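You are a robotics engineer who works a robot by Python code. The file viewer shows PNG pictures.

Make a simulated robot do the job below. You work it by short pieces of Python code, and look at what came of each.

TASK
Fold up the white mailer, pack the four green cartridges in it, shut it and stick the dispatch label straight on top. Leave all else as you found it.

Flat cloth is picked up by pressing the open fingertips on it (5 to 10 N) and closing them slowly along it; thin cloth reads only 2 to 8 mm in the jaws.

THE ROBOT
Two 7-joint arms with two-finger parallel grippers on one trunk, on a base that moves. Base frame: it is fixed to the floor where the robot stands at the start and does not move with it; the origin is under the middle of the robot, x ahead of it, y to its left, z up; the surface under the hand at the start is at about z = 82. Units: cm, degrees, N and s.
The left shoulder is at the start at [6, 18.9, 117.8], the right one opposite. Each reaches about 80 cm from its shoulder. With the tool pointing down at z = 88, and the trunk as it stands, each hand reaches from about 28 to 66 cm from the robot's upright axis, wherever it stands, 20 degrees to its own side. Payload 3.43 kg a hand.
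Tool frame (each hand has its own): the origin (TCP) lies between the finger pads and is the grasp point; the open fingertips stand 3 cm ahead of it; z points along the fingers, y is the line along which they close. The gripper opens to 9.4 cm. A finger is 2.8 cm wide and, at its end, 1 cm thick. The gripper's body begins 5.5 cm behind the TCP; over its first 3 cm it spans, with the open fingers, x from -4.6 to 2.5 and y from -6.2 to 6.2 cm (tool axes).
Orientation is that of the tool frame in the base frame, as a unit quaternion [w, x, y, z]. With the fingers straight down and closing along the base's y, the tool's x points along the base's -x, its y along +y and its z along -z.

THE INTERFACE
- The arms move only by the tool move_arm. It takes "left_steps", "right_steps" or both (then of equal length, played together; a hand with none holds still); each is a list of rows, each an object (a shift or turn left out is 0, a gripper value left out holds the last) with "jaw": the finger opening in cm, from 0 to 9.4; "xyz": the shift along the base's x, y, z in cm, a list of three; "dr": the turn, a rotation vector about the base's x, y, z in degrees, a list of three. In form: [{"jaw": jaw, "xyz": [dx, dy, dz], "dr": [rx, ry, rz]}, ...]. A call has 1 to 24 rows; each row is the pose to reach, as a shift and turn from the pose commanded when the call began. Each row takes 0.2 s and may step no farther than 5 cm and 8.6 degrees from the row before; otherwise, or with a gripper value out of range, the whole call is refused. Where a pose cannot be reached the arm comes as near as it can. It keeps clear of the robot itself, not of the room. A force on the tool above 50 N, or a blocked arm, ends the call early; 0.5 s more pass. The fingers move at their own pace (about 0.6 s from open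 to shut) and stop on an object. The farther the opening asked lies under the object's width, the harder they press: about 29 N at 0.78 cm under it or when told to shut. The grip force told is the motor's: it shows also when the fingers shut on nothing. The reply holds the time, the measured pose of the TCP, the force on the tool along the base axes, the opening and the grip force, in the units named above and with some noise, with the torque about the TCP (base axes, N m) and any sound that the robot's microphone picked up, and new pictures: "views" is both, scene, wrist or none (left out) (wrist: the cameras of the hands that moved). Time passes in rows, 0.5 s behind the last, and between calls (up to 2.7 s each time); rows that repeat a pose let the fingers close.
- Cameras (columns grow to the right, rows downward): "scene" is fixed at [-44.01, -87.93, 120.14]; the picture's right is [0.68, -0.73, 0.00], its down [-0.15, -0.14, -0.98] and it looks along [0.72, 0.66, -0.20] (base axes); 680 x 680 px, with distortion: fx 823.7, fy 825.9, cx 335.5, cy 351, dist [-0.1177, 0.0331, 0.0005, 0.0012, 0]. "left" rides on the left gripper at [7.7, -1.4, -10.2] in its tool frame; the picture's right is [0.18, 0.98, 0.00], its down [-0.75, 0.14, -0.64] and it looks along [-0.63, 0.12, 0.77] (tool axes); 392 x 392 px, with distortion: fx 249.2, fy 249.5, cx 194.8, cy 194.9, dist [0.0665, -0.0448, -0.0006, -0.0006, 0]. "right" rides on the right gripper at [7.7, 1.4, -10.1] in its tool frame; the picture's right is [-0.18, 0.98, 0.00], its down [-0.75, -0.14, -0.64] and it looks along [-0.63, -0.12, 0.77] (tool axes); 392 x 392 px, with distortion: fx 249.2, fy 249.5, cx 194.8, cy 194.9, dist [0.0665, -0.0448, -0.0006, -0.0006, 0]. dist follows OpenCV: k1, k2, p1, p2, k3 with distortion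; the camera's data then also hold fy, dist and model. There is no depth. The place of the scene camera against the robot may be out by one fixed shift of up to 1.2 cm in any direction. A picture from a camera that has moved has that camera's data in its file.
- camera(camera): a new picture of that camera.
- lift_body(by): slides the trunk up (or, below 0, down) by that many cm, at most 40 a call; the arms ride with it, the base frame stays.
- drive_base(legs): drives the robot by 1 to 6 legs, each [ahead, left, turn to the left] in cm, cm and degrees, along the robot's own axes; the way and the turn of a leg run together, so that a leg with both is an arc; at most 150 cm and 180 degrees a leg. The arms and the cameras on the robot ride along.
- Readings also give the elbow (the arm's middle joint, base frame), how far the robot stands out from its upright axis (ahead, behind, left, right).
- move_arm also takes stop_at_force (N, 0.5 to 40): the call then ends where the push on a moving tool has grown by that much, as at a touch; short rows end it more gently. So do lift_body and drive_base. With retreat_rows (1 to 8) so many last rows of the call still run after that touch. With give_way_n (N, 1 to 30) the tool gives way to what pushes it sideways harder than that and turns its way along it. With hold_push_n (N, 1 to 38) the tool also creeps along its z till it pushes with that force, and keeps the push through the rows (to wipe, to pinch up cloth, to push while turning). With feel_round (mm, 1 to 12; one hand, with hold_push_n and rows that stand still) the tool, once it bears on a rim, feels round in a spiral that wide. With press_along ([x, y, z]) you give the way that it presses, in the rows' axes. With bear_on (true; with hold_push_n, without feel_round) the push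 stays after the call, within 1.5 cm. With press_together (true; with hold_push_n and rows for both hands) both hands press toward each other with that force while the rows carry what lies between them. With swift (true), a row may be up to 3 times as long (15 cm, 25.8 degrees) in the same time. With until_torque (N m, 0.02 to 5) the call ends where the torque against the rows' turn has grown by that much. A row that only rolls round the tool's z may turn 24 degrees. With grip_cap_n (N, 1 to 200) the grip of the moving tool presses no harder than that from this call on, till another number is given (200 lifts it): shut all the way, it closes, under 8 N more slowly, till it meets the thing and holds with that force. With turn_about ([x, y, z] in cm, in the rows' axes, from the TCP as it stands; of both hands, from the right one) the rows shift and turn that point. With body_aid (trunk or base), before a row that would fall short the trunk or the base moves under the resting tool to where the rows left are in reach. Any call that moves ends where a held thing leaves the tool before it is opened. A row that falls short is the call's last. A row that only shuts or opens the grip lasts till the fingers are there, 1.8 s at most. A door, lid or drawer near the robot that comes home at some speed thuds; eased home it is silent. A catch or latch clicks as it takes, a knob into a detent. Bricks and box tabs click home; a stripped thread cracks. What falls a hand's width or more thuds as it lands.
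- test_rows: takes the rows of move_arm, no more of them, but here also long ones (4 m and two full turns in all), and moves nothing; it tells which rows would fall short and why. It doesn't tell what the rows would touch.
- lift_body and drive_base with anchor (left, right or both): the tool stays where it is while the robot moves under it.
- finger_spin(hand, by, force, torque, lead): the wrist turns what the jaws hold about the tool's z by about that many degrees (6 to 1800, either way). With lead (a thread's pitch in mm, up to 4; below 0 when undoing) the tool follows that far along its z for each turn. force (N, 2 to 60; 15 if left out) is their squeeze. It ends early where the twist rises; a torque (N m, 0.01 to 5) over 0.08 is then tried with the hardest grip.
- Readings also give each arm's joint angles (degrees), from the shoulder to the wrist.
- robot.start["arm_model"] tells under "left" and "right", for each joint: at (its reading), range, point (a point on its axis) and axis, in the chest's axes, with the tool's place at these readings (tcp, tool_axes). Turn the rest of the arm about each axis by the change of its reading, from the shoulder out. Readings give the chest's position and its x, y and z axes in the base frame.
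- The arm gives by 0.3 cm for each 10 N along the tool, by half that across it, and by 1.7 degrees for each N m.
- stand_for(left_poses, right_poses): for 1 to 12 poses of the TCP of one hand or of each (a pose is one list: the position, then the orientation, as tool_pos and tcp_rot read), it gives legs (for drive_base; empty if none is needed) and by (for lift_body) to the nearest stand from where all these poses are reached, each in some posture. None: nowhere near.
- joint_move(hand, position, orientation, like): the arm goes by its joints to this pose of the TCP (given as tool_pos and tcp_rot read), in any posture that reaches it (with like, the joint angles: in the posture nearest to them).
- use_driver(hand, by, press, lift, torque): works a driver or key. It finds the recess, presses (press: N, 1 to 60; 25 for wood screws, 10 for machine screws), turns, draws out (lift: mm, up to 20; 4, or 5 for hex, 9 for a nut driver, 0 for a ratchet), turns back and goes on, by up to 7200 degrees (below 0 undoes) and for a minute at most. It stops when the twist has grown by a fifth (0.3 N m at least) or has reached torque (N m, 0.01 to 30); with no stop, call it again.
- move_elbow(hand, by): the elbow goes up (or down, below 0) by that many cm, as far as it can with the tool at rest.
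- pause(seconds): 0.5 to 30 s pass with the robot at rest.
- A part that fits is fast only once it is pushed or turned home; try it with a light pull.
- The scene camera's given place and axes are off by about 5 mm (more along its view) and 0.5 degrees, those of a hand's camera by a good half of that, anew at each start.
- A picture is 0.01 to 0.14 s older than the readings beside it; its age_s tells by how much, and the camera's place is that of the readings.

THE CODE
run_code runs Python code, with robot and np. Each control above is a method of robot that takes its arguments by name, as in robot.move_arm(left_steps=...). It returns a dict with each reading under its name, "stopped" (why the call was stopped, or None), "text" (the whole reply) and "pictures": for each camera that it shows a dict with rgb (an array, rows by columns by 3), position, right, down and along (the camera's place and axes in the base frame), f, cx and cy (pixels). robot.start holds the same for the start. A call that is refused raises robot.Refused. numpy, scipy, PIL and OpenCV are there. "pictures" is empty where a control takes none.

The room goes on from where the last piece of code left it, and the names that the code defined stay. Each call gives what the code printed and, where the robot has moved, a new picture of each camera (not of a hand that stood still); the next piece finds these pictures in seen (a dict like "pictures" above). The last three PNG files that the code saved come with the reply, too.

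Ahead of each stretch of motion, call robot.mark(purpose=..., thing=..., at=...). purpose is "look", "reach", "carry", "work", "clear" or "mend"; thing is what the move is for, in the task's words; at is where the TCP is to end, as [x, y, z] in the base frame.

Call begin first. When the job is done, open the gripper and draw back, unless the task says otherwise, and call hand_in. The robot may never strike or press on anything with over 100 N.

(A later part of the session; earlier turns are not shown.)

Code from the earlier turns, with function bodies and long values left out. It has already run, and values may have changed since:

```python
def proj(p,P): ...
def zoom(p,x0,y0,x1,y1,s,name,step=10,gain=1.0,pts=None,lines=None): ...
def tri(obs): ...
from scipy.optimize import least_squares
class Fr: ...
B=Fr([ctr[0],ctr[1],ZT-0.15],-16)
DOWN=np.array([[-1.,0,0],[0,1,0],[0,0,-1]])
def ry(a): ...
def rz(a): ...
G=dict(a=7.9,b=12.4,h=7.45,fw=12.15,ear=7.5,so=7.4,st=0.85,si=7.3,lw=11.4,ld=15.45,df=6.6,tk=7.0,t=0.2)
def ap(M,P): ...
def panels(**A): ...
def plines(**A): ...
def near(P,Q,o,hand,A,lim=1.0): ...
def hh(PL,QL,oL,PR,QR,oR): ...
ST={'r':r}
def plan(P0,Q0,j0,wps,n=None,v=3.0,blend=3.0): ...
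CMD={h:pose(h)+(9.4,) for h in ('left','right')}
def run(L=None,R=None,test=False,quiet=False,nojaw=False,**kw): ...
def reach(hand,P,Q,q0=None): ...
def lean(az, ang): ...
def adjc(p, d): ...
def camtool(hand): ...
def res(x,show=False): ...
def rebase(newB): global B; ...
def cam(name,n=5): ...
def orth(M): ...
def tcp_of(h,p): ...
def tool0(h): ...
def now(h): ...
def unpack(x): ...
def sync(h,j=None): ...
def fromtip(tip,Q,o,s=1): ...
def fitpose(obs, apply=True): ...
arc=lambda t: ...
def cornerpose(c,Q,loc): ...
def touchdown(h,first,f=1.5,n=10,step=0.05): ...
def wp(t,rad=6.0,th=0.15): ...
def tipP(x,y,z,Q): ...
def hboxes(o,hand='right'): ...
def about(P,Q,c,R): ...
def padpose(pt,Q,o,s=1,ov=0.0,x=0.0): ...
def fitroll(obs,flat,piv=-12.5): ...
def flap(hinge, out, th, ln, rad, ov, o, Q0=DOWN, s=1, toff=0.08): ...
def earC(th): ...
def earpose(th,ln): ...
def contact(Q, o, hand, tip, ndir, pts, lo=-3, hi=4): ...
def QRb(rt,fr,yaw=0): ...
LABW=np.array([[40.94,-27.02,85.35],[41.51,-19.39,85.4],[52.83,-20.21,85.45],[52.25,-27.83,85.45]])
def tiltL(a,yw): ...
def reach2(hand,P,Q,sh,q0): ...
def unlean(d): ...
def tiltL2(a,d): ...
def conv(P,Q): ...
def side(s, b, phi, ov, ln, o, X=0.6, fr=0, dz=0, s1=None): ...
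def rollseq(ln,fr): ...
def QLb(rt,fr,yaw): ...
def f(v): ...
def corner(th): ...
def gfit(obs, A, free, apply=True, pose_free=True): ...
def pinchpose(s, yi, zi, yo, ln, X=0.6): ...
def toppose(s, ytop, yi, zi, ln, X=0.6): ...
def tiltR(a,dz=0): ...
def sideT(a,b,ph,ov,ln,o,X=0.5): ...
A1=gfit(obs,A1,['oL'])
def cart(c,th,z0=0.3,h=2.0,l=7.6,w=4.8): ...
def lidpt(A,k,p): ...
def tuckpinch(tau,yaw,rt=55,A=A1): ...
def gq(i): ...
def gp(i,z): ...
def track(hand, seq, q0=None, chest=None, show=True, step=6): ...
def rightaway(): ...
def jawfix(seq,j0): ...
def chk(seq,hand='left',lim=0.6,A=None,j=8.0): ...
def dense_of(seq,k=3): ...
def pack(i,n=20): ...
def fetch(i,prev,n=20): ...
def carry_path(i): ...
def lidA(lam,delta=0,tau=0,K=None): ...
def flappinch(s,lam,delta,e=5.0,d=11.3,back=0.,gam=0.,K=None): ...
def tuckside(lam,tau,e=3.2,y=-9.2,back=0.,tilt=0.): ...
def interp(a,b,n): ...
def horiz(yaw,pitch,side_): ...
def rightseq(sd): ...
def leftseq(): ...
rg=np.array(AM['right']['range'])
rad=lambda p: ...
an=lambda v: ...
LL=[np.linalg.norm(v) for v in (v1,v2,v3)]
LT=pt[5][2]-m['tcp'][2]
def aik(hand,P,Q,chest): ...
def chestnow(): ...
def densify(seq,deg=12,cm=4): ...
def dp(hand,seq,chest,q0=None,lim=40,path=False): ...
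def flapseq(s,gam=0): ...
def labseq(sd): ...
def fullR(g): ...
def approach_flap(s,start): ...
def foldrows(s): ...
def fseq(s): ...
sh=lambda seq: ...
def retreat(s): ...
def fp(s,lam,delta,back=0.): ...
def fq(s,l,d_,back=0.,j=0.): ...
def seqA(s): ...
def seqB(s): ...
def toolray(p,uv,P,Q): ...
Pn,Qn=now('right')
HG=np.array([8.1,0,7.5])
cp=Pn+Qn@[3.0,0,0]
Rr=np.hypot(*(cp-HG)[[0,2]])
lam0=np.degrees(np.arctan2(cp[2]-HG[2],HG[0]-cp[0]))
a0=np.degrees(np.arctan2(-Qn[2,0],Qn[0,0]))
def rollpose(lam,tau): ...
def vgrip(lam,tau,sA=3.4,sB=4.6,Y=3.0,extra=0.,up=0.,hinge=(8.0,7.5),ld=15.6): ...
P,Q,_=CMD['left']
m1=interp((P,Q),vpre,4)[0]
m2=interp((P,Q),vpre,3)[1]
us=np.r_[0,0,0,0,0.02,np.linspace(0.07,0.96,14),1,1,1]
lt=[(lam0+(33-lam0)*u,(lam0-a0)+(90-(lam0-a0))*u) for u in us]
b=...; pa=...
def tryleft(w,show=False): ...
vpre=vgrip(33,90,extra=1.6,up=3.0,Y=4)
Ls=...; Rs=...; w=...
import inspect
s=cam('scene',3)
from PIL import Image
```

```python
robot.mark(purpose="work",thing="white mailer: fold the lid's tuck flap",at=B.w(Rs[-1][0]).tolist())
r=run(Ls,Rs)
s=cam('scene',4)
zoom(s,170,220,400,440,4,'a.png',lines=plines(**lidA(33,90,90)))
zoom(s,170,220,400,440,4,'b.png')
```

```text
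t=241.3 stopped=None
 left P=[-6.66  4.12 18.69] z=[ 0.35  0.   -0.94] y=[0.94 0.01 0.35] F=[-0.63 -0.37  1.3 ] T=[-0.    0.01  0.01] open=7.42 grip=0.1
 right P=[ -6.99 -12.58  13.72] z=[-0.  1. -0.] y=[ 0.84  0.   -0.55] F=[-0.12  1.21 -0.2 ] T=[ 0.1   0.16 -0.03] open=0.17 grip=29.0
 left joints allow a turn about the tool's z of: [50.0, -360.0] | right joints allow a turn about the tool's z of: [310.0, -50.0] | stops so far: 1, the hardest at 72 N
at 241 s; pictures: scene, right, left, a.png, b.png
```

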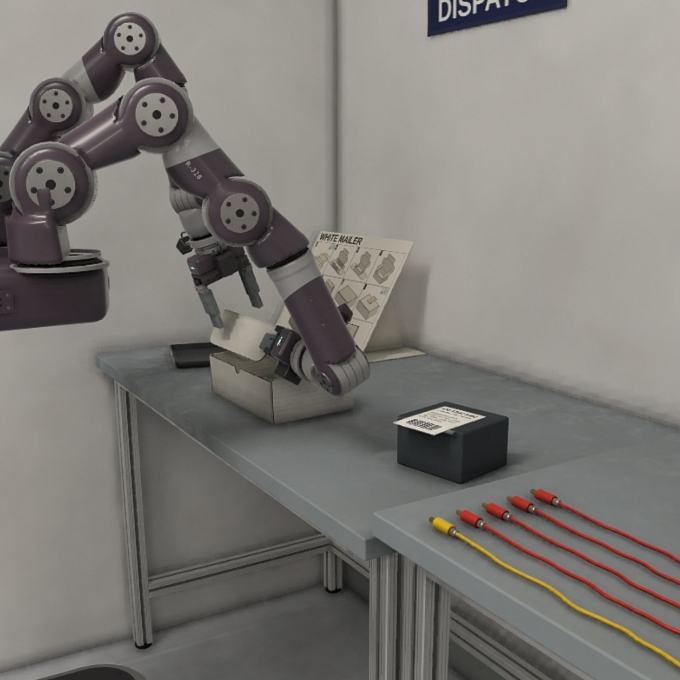

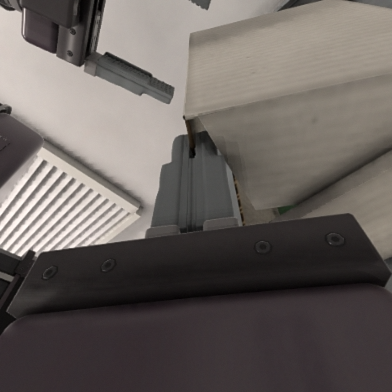

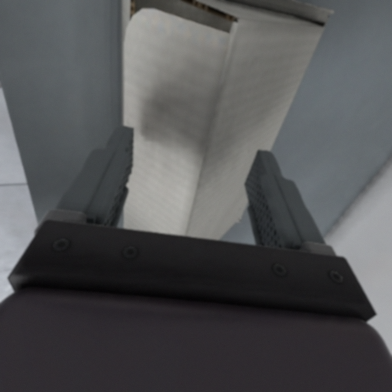

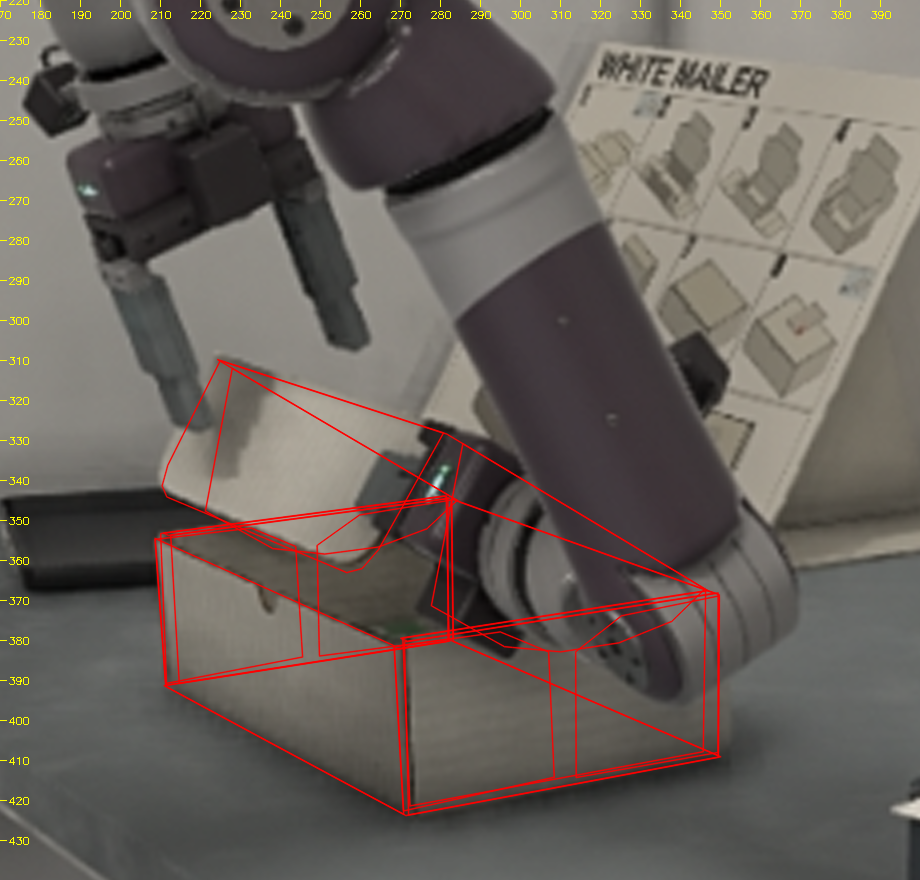

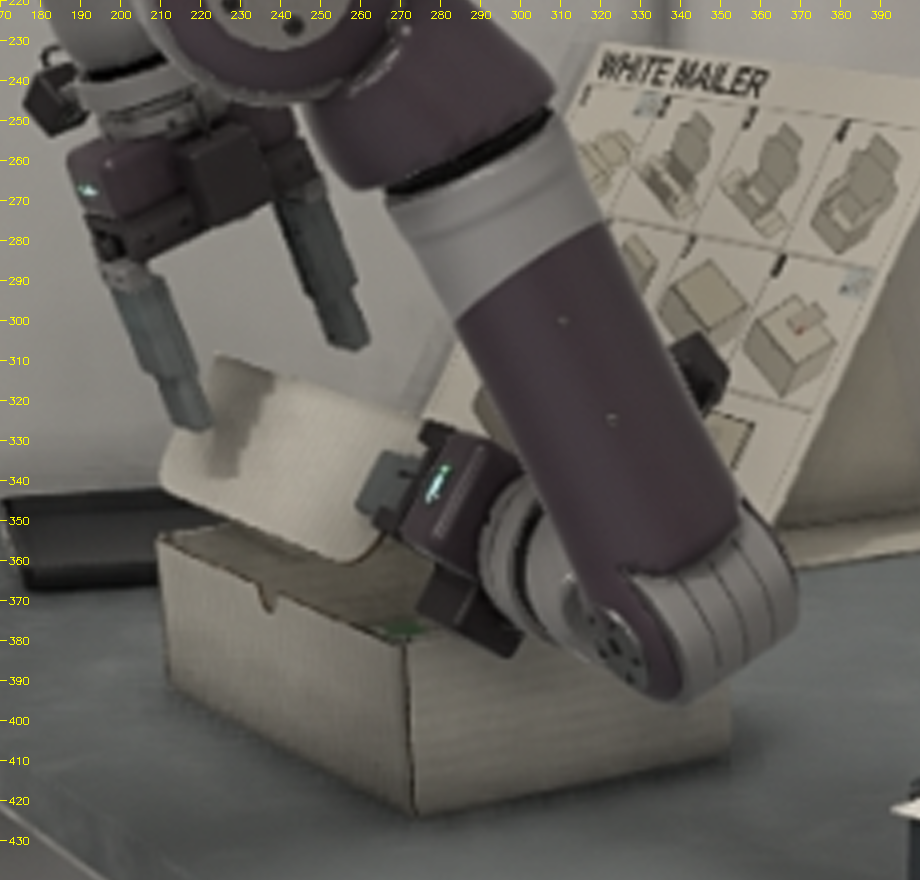

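```python
l=cam('left',4); rr=cam('right',4)
zoom(l,90,0,350,260,3.5,'a.png',lines=plines(**lidA(33,90,90)))
zoom(l,90,0,350,260,3.5,'b.png')
zoom(rr,130,0,392,262,3.5,'c.png',lines=plines(**lidA(33,90,90)))
print(A1)
```

```text
{'F': 88, 'K': 86, 'KL': 87, 'KR': 90, 'FR': 90, 'FL': 90, 'oR': 90, 'sR': 90, 'iR': 90, 'oL': 90, 'sL': 90, 'iL': 90}
at 241 s; pictures: a.png, b.png, c.png
```

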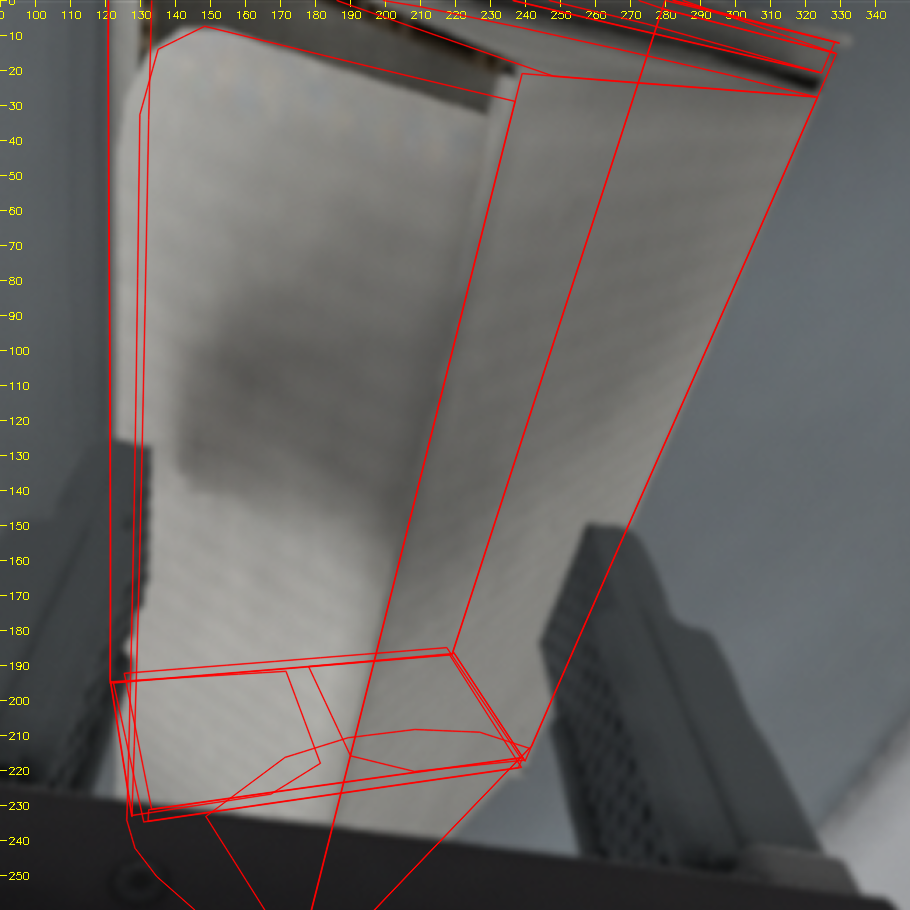

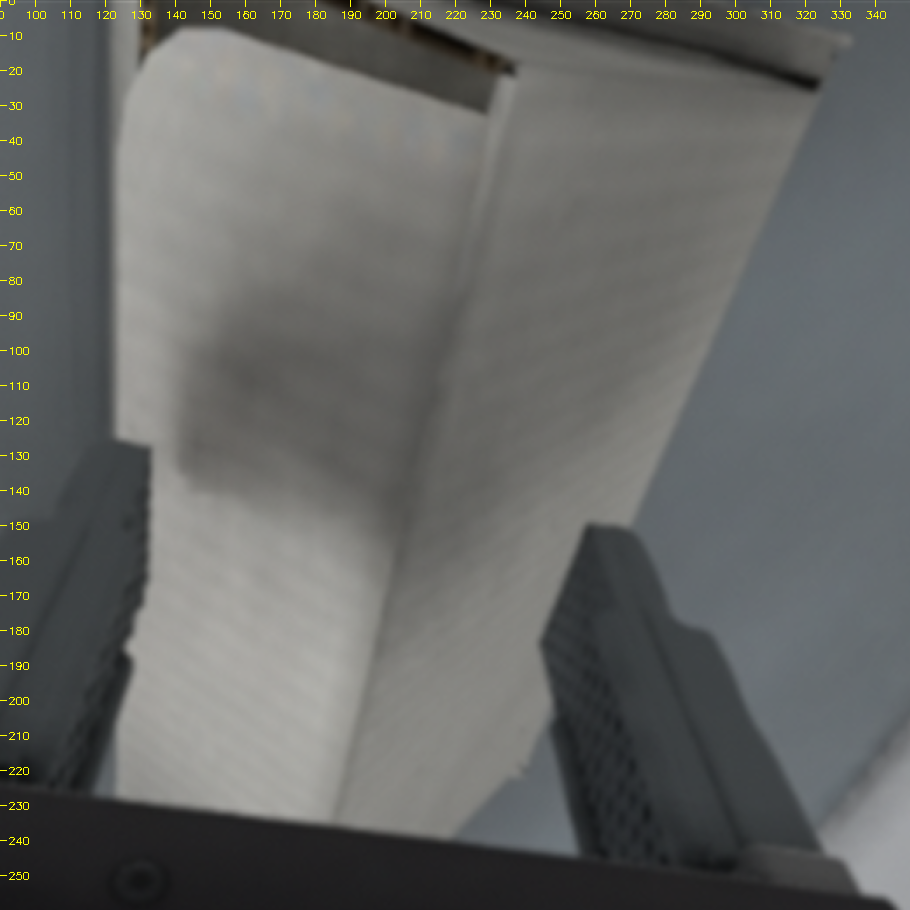

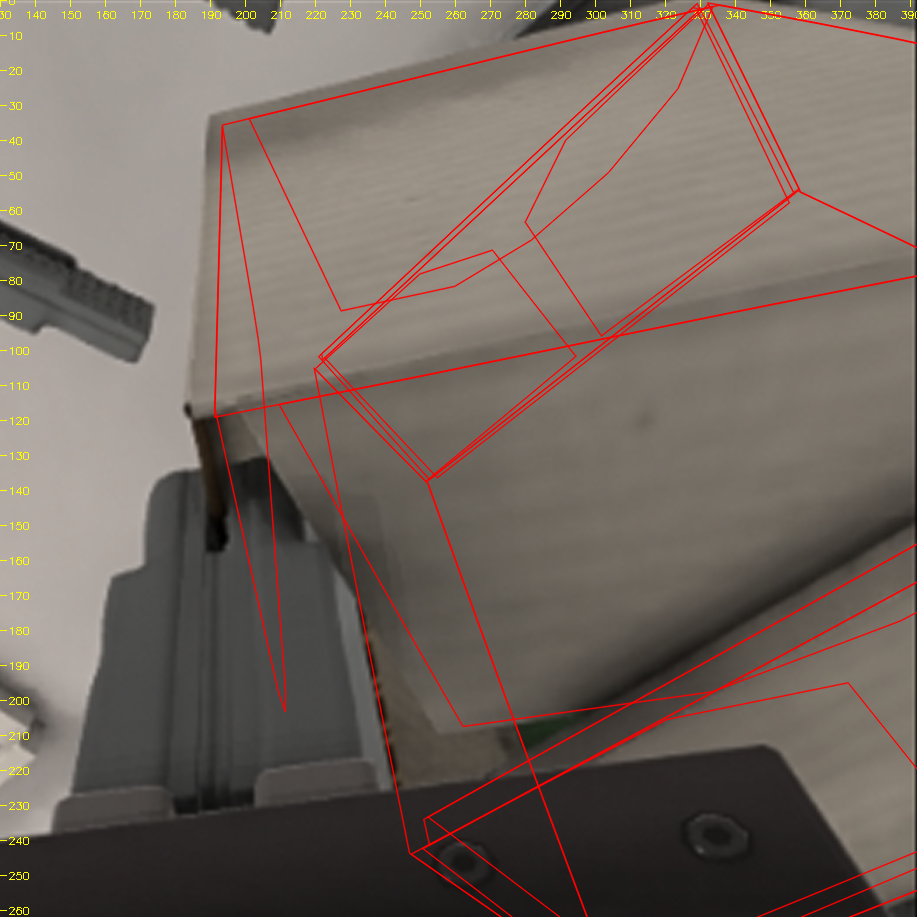

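```python
print('apex left',tri([(l,(233,20.5)),(rr,(189.5,33)),(s,(224.5,308.5))]))
print('tuck edge left',tri([(l,(147,7.5)),(s,(210.5,338))]))
zoom(s,200,295,290,430,7,'a.png',gain=1.3)
zoom(s,260,360,365,430,9,'b.png',gain=1.5)
print(l['position'],rr['position'],s['position'])
print(G)
```

```text
apex left (array([-5.23, 11.32, 16.3 ]), [np.float64(0.2623251114602328), np.float64(0.1820633793879347), np.float64(0.19705093666132206)])
tuck edge left (array([-8.23, 10.8 , 10.99]), [np.float64(0.13588245584531655), np.float64(0.13588245584531358)])
[-11.89  12.39  28.17] [ -1.37 -22.97  19.46] [ -70.1  -131.03   41.93]
{'a': 7.98, 'b': 12.5, 'h': 7.4, 'fw': 12.3, 'ear': 7.43, 'so': 7.55, 'st': 0.62, 'si': 7.38, 'lw': 11.4, 'ld': 15.6, 'df': 6.6, 'tk': 7.0, 't': 0.16}
at 241 s; pictures: a.png, b.png
```

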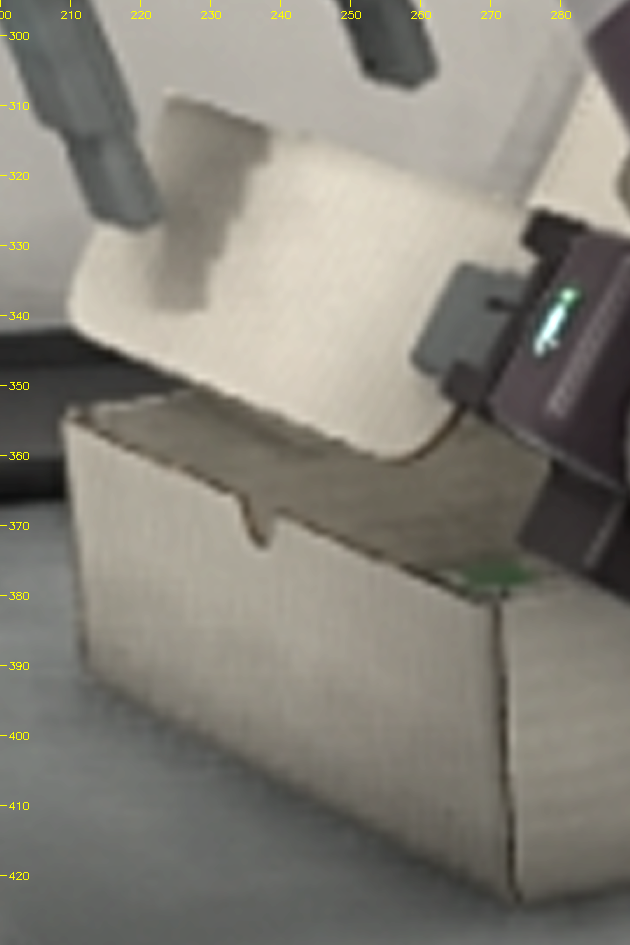

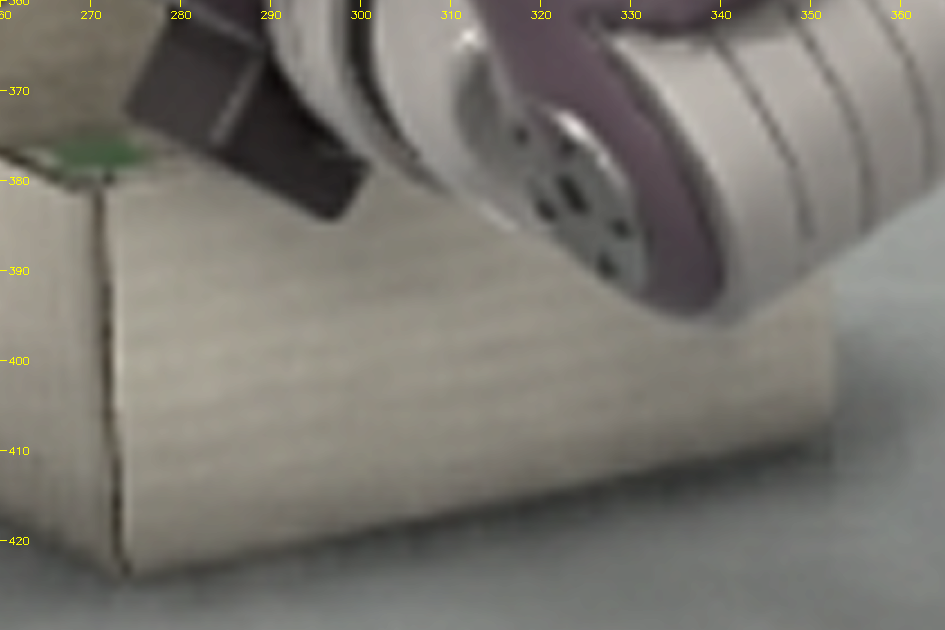

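```python
sync('left'); sync('right',0.)
LD=15.85
def vg(lam,tau,**k): return vgrip(lam,tau,Y=4.,ld=LD,**k)
def edge(lam,tau): return np.array([8-LD*np.cos(np.radians(lam))-7*np.cos(np.radians(lam-tau)),7.5+LD*np.sin(np.radians(lam))+7*np.sin(np.radians(lam-tau))])
P0,Q0,j0=CMD['left']; g=vg(33.3,91)
L=[]
for f,j in ((0.15,7.43),(0.45,7.0),(0.75,6.55),(0.93,6.15),(1,g[2])):
    L.append((P0+(g[0]-P0)*f,g[1] if f>0.5 else Q0,j))
L+= [g]*8
for lam,tau in ((32.6,96),(31.0,101),(29.6,105),(28.8,105)): L.append(vg(lam,tau))
PR,QR,_=CMD['right']; sh=-0.2*QR[:,1]
R=[(PR,QR,0.)]*6+[(PR+sh*0.5,QR,0.7),(PR+sh,QR,0.7),(PR+sh,QR,0.7)]
for d in (0.5,1.5,2.7,3.6,4.2,4.5,4.6,4.6): R.append((PR+sh+np.array([0,-d,0]),QR,0.7))
print(len(L),len(R)); 
for a in L: print(np.round(a[0],2),round(a[2],2))
print(edge(28.8,105))
run(L,R,test=True)
```

```text
17 17
[-6.77  4.16 18.41] 7.43
[-6.54  4.1  17.62] 7.0
[-6.32  4.05 16.84] 6.55
[-6.18  4.01 16.37] 6.15
[-6.13  4.   16.19] 5.79
[-6.13  4.   16.19] 5.79
[-6.13  4.   16.19] 5.79
[-6.13  4.   16.19] 5.79
[-6.13  4.   16.19] 5.79
[-6.13  4.   16.19] 5.79
[-6.13  4.   16.19] 5.79
[-6.13  4.   16.19] 5.79
[-6.13  4.   16.19] 5.79
[-6.22  4.   15.85] 5.54
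[-6.41  4.   15.28] 5.29
[-6.57  4.   14.8 ] 5.09
[-6.67  4.   14.6 ] 5.09
[-7.56  8.34]
every row is in reach
at 241 s; pictures: scene
```

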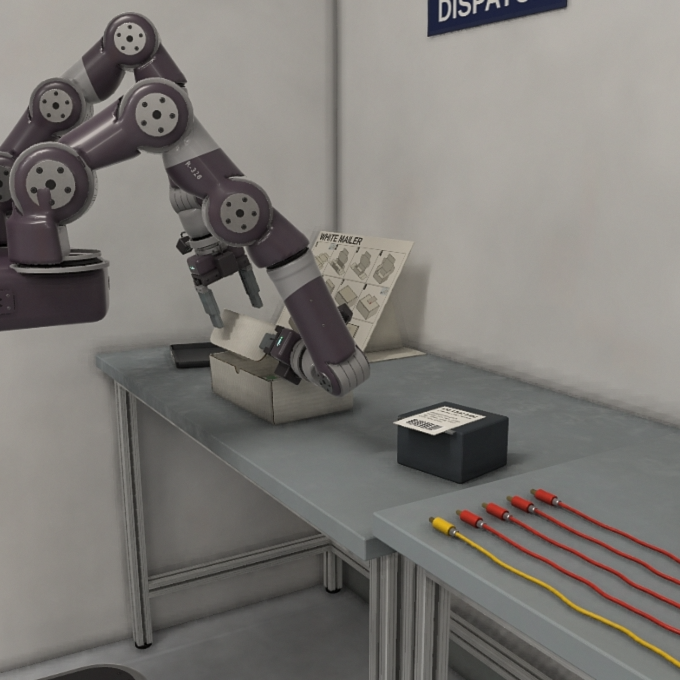

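```python
L=L[:13]
for lam,tau in ((32.4,98),(30.6,105),(29.6,105),(29.3,105)): L.append(vg(lam,tau))
print([round(a[2],2) for a in L])
robot.mark(purpose="work",thing="white mailer: guide the tuck flap inside the front wall",at=B.w(L[-1][0]).tolist())
r=run(L,R)
s=cam('scene',4); l=cam('left',4); rr=cam('right',4)
zoom(s,190,290,370,435,5,'a.png',gain=1.2,lines=plines(**lidA(29.3,90,105)))
zoom(l,60,0,350,260,3.3,'b.png',lines=plines(**lidA(29.3,90,105)))
```

```text
[7.43, 7.0, 6.55, 6.15, np.float64(5.79), np.float64(5.79), np.float64(5.79), np.float64(5.79), np.float64(5.79), np.float64(5.79), np.float64(5.79), np.float64(5.79), np.float64(5.79), np.float64(5.45), np.float64(5.09), np.float64(5.09), np.float64(5.09)]
t=245.2 stopped=None
 left P=[-6.49  3.84 14.85] z=[ 0.56 -0.   -0.83] y=[0.83 0.   0.56] F=[-1.08 -0.6   5.9 ] T=[-0.1  -0.03 -0.04] open=5.11 grip=1.3
 right P=[ -7.   -17.01  13.79] z=[-0.01  1.   -0.01] y=[ 0.84  0.   -0.55] F=[-0.19  1.5  -3.7 ] T=[-0.12  0.06 -0.03] open=0.69 grip=0.7
 left joints allow a turn about the tool's z of: [80.0, -310.0] | right joints allow a turn about the tool's z of: [300.0, -50.0] | stops so far: 1, the hardest at 72 N
at 245 s; pictures: scene, right, left, a.png, b.png
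```

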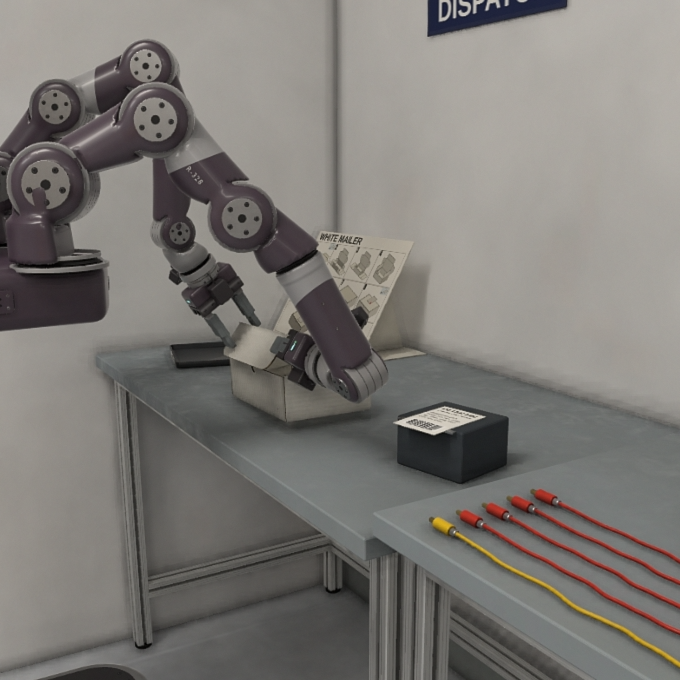

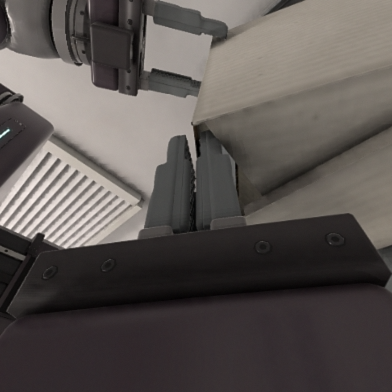

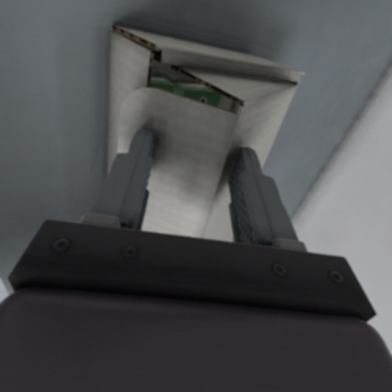

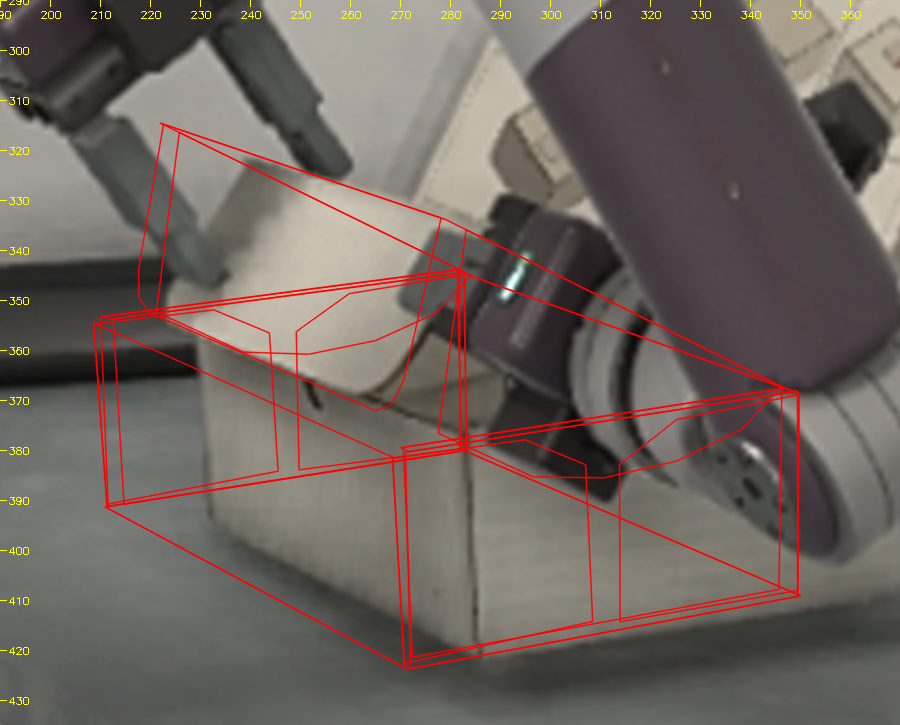

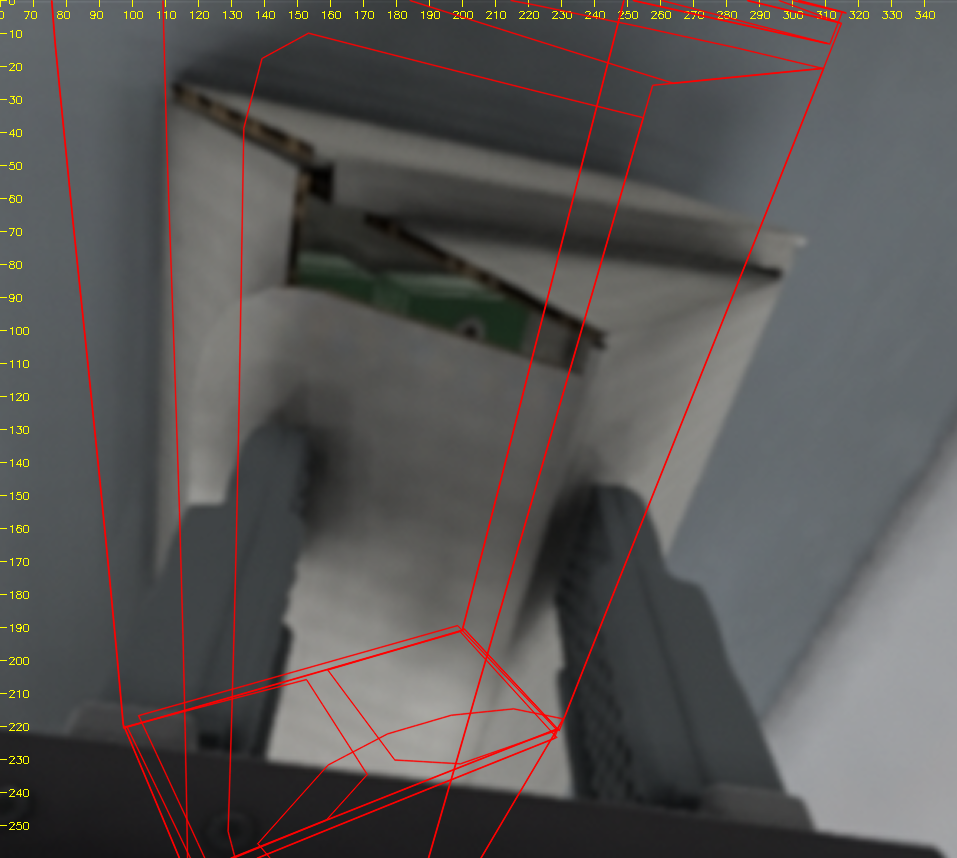

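```python
zoom(s,215,305,385,435,5.5,'a.png',gain=1.3)
zoom(rr,130,0,330,250,4,'b.png',gain=1.3)
zoom(l,90,10,320,250,4,'c.png',gain=1.3)
```

```text
at 245 s; pictures: a.png, b.png, c.png
```

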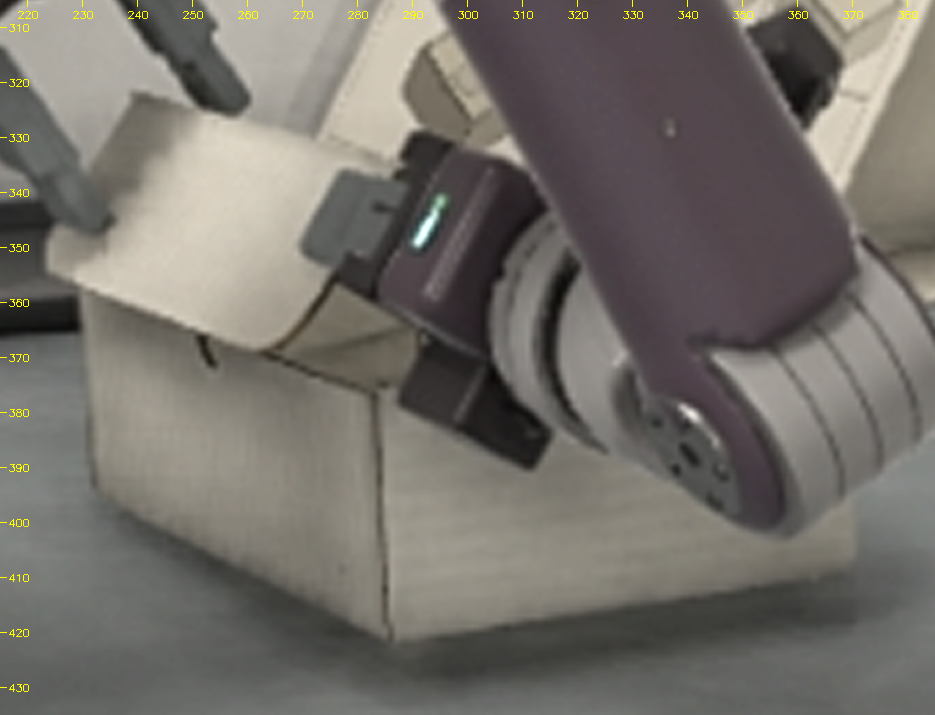

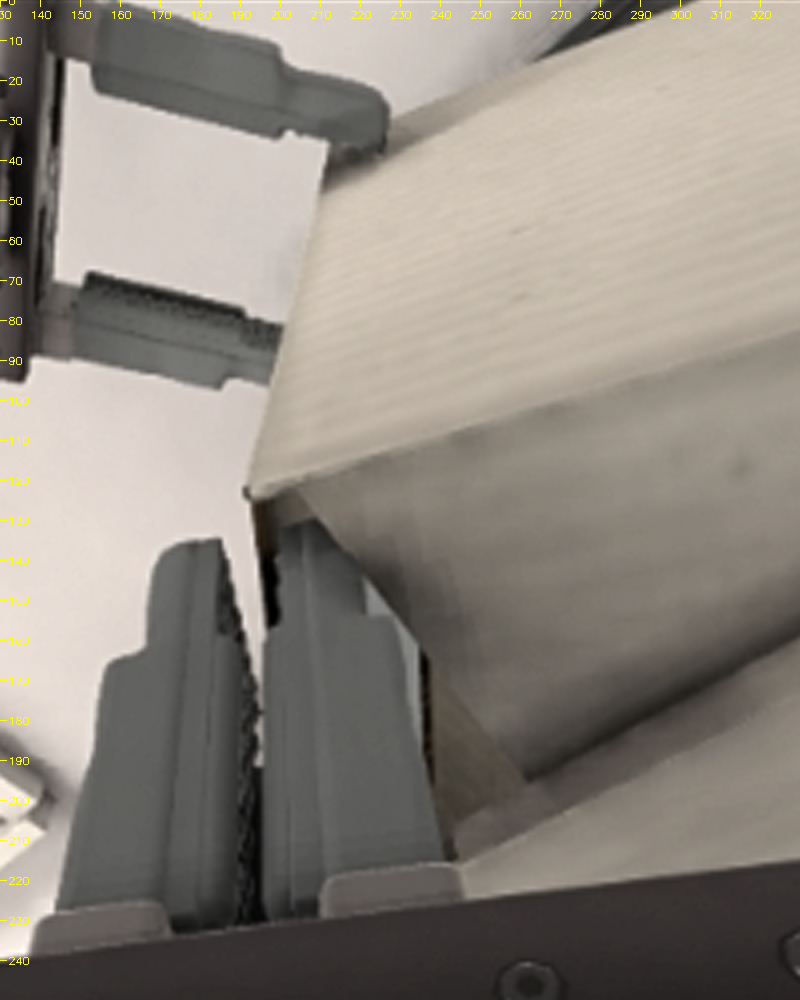

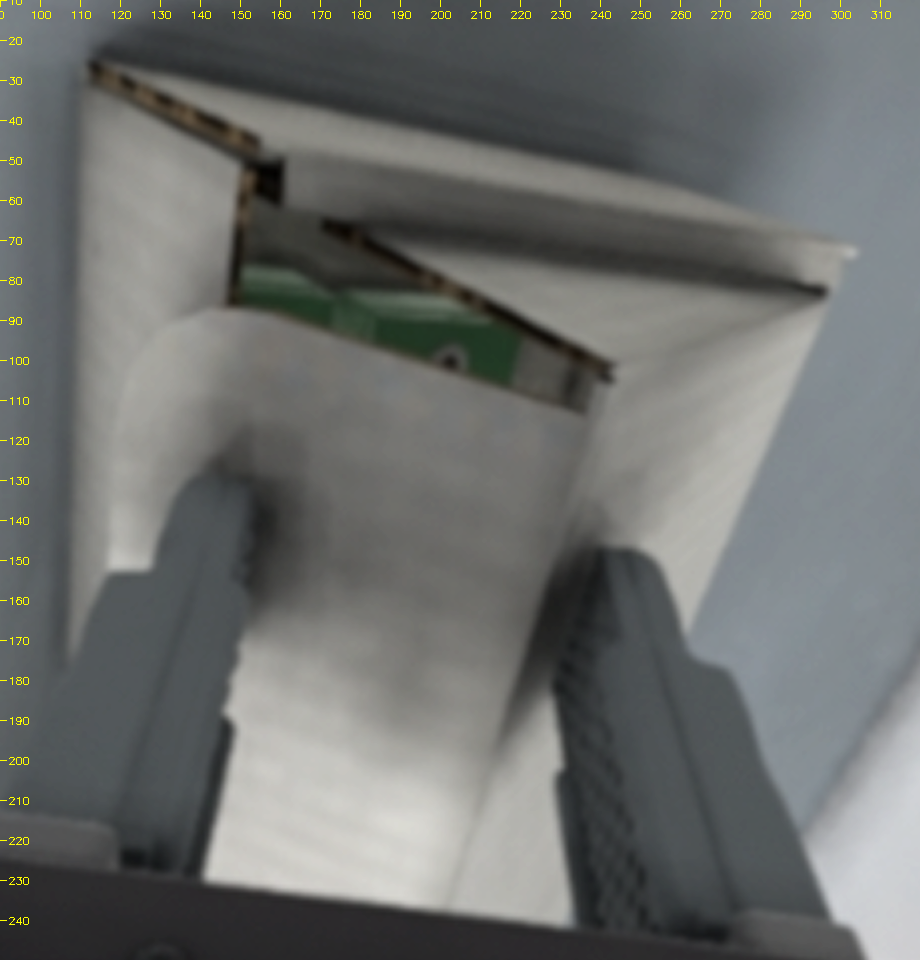

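```python
from scipy.spatial.transform import Rotation as Rot
def fit6(obs,x0=(0,0,0,0,0,0),lam0=30,tau0=90,flat=False):
    def model(x):
        R_=Rot.from_rotvec(np.radians(x[3:6])).as_matrix(); 
        panels(**lidA(x[6],90,x[7],K=x[8])); return lambda k,P:(R_@ap(panels.fr[k],np.array(P,float)))+x[:3]
    def f(x):
        m=model(x); res=[]
        for o in obs:
            p,k,P,uv=o[:4]; w=o[4] if len(o)>4 else 1.; P=np.array(P,float)
            if P.ndim==1: res+=list(w*(proj(p,m(k,P))[0]-uv))
            else:
                q=proj(p,np.array([m(k,t) for t in np.linspace(P[0],P[1],25)])); q=q[q[:,0]>-999]
                i=min(max(np.linalg.norm(q-uv,axis=1).argmin(),1),len(q)-2); d=q[i+1]-q[i-1]; d/=np.linalg.norm(d); e=np.array(uv)-q[i]
                res.append(w*(d[0]*e[1]-d[1]*e[0]))
        return np.r_[res,(x[8]-89.5)*0.5,(np.r_[x[2:5]]*(100 if flat else 0.001))]
    s_=least_squares(f,np.r_[x0,lam0,tau0,89.5],loss='soft_l1'); print('x',s_.x.round(2),'\nres',s_.fun.round(1)); return s_.x,model(s_.x)
def lines6(x):
    R_=Rot.from_rotvec(np.radians(x[3:6])).as_matrix()
    return [np.array(L_)@R_.T+x[:3] for L_ in plines(**lidA(x[6],90,x[7],K=x[8]))]
G['ld']=15.75
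obs=[(s,'base',(-8.06,12.4,-0.08),(232,394)),(s,'base',(-8.06,-12.45,-0.08),(286.3,421.3)),(s,'base',(8.06,-12.6,-0.08),(370.3,407.7)),
(s,'F',(7.4,12.35,0),(283.5,376.8)),(s,'tuck',(0,11.1,-0.08),(239.5,321.5)),(s,'tuck',[(7,-9,0),(7,9,0)],(230,357.5)),(s,'tuck',[(7,-9,0),(7,9,0)],(255,367)),
(l,'base',(-8.0,12.4,-0.0),(112,26.5),.5),(l,'F',(7.4,-12.35,0),(152,50),.5),(l,'K',(7.4,12.35,0),(303,73),.5),(l,'lid',(15.75,11.4,0),(241,103),.5),(l,'tuck',[(7,-9,0),(7,9,0)],(117.5,140),.5),
(rr,'lid',(15.75,-11.2,-0.08),(191.5,123),.3),(rr,'lid',(15.75,11.2,-0.08),(212,36),.3)]
x6,m6=fit6(obs,(1,-4,0.5,-3,0,0))
for c in ((-8,-12.4),(-8,12.4),(8,12.4),(8,-12.4)): print(c,m6('base',(c[0],c[1],-0.08)).round(2))
print('apex',m6('tuck',(0,-11,0)).round(2),m6('tuck',(0,11,0)).round(2),'edge',m6('tuck',(7,-9,0)).round(2),m6('tuck',(7,9,0)).round(2))
zoom(s,215,305,385,435,5.5,'a.png',gain=1.3,lines=lines6(x6))
zoom(rr,130,0,330,250,4,'b.png',gain=1.3,lines=lines6(x6))
zoom(l,90,10,320,250,4,'c.png',gain=1.3,lines=lines6(x6))
```

```text
x [ 1.61 -4.71  0.72 -3.52  0.05 -4.24 24.68 77.49 90.74] 
res [-0.1  1.  -0.3 -0.1  0.2  0.1 -0.9 -0.1 -1.5  0.3  0.4  0.3  0.   0.5  0.4 -0.3  0.4 -0.1  0.5  1.1  0.2  1.  -1.   0.2  0.6  0.6  0.  -0.   0. ]
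(-8, -12.4) [ -7.28 -16.46   1.47]
(-8, 12.4) [-5.45  8.23 -0.05]
(8, 12.4) [10.51  7.05 -0.03]
(8, -12.4) [  8.68 -17.64   1.49]
apex [ -5.56 -14.32  15.41] [-3.94  7.58 14.06] edge [ -9.65 -12.36   9.72] [-8.32  5.56  8.61]
at 245 s; pictures: a.png, b.png, c.png
```

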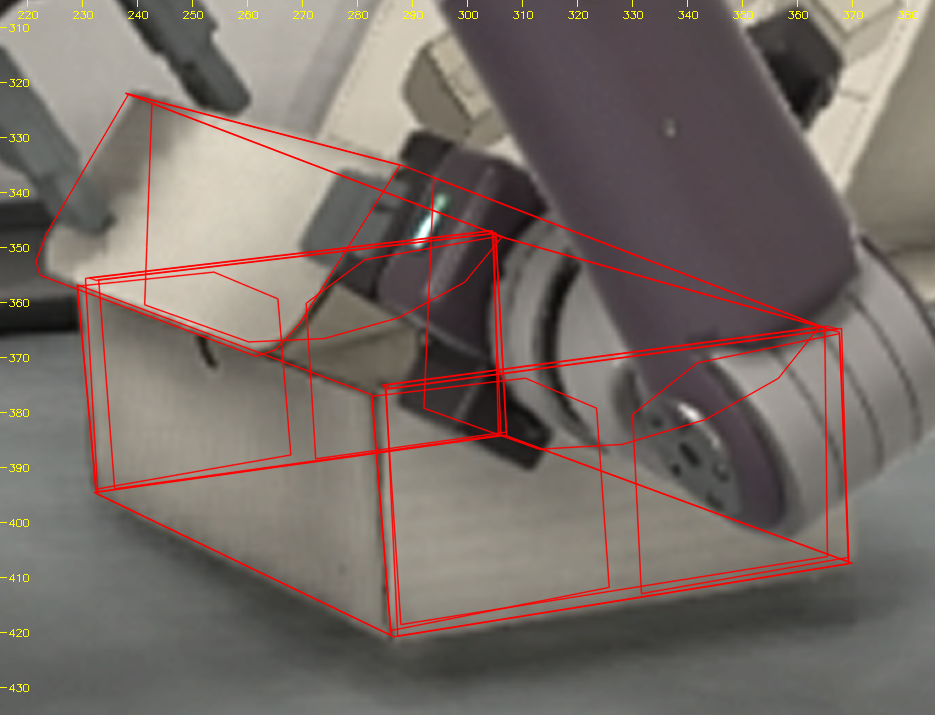

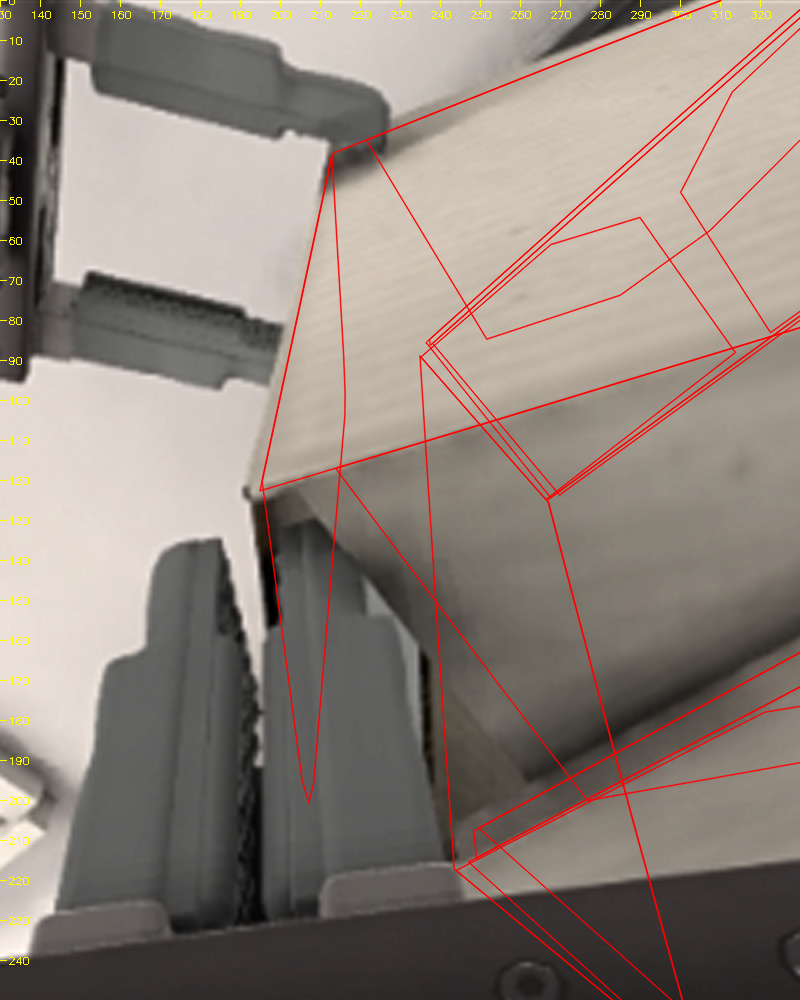

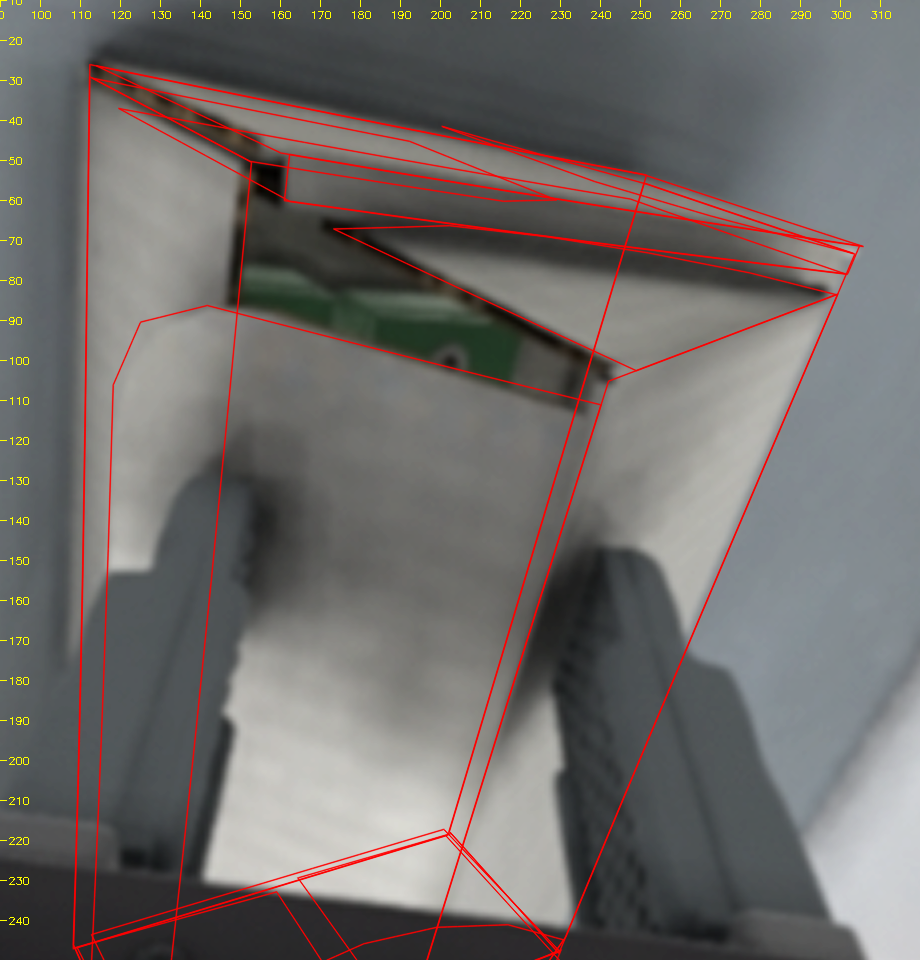

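```python
print(B.l(LABW).round(2))
print({k:(v if not isinstance(v,(dict,str)) else type(v)) for k,v in ST['r'].items()})
```

```text
[[ -2.79 -49.29   7.32]
 [ -4.2  -41.77   7.37]
 [  6.95 -39.65   7.42]
 [  8.35 -47.17   7.42]]
{'stopped': None, 'text': <class 'str'>, 'time_s': 245.2, 'left_tool_pos': [51.03, 25.28, 92.88], 'left_tcp_rot': [0.232, 0.758, 0.584, 0.177], 'left_wrist_force': [-1.2, -0.3, 5.9], 'left_ft_torque': [-0.1, 0.0, -0.04], 'left_opening': 5.11, 'left_grip_force': 1.3, 'left_joint angles': [-28.0, 40.1, 14.9, 126.3, 28.2, -35.2, -88.6], 'left_elbow': [37.7, 30.39, 137.12], 'right_tool_pos': [45.17, 5.26, 91.82], 'right_tcp_rot': [-0.573, 0.661, 0.256, 0.411], 'right_wrist_force': [0.2, 1.5, -3.7], 'right_ft_torque': [-0.1, 0.09, -0.03], 'right_opening': 0.69, 'right_grip_force': 0.7, 'right_joint angles': [24.4, 60.8, 66.6, 24.2, -113.4, -101.7, -121.0], 'right_elbow': [27.59, -4.17, 113.76], "left joints allow a turn about the tool's z of": [80.0, -310.0], "right joints allow a turn about the tool's z of": [300.0, -50.0], 'trunk travel left (down, up)': [-75.7, 23.3], 'robot x, y, heading': [8.82, 31.36, -16.2], 'stands out': [50.6, 24.3, 27.6, 39.6], 'chest position': [8.89, 31.41, 118.65], 'chest axes': [[0.9602, -0.2792, -0.0014], [0.2792, 0.9602, 0.0009], [0.0011, -0.0013, 1.0]], 'stops so far': <class 'str'>, 'pictures': <class 'dict'>}
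at 245 s; pictures: none, as the robot has not moved
```

```python
print(LT,LL,rg)
PR,QR=now('right'); PL,QL=now('left'); print(PR,'wrist',PR-LT*QR[:,2])
ch=chestnow(); print(ch)
Fn=Fr([x6[0],x6[1]-0.02,0],x6[5])   # box as it will lie flat, in the present frame
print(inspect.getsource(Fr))
for Yl in (-2,2,5):
  for tilt in (0,20,35,50):
    for fw in (0,10,20):
      out=[]
      for nm,Q0_ in (('DOWN',DOWN),('D180',rz(180)@DOWN),('+90',rz(90)@DOWN),('-90',rz(-90)@DOWN)):
        Q_=rz(x6[5])@lean(180,fw)@lean(-90,tilt)@Q0_; P_=Fn.w([9.5,Yl,5.0])-Q_@[0,0,3.]
        q,mg=aik('right',P_,Q_,ch); out.append('%s %.0f'%(nm,mg.max() if len(q) else -99))
      print(Yl,tilt,fw,out)
print(DOWN)
```

```text
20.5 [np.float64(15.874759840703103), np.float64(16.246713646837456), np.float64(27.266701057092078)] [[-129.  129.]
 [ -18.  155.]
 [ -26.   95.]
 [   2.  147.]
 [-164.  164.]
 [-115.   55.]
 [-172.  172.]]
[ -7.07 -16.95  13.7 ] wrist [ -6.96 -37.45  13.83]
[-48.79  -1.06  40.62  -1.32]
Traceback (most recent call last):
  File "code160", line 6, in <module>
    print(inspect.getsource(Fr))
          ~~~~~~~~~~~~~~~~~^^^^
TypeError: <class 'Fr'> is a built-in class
at 245 s; pictures: none, as the robot has not moved
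```

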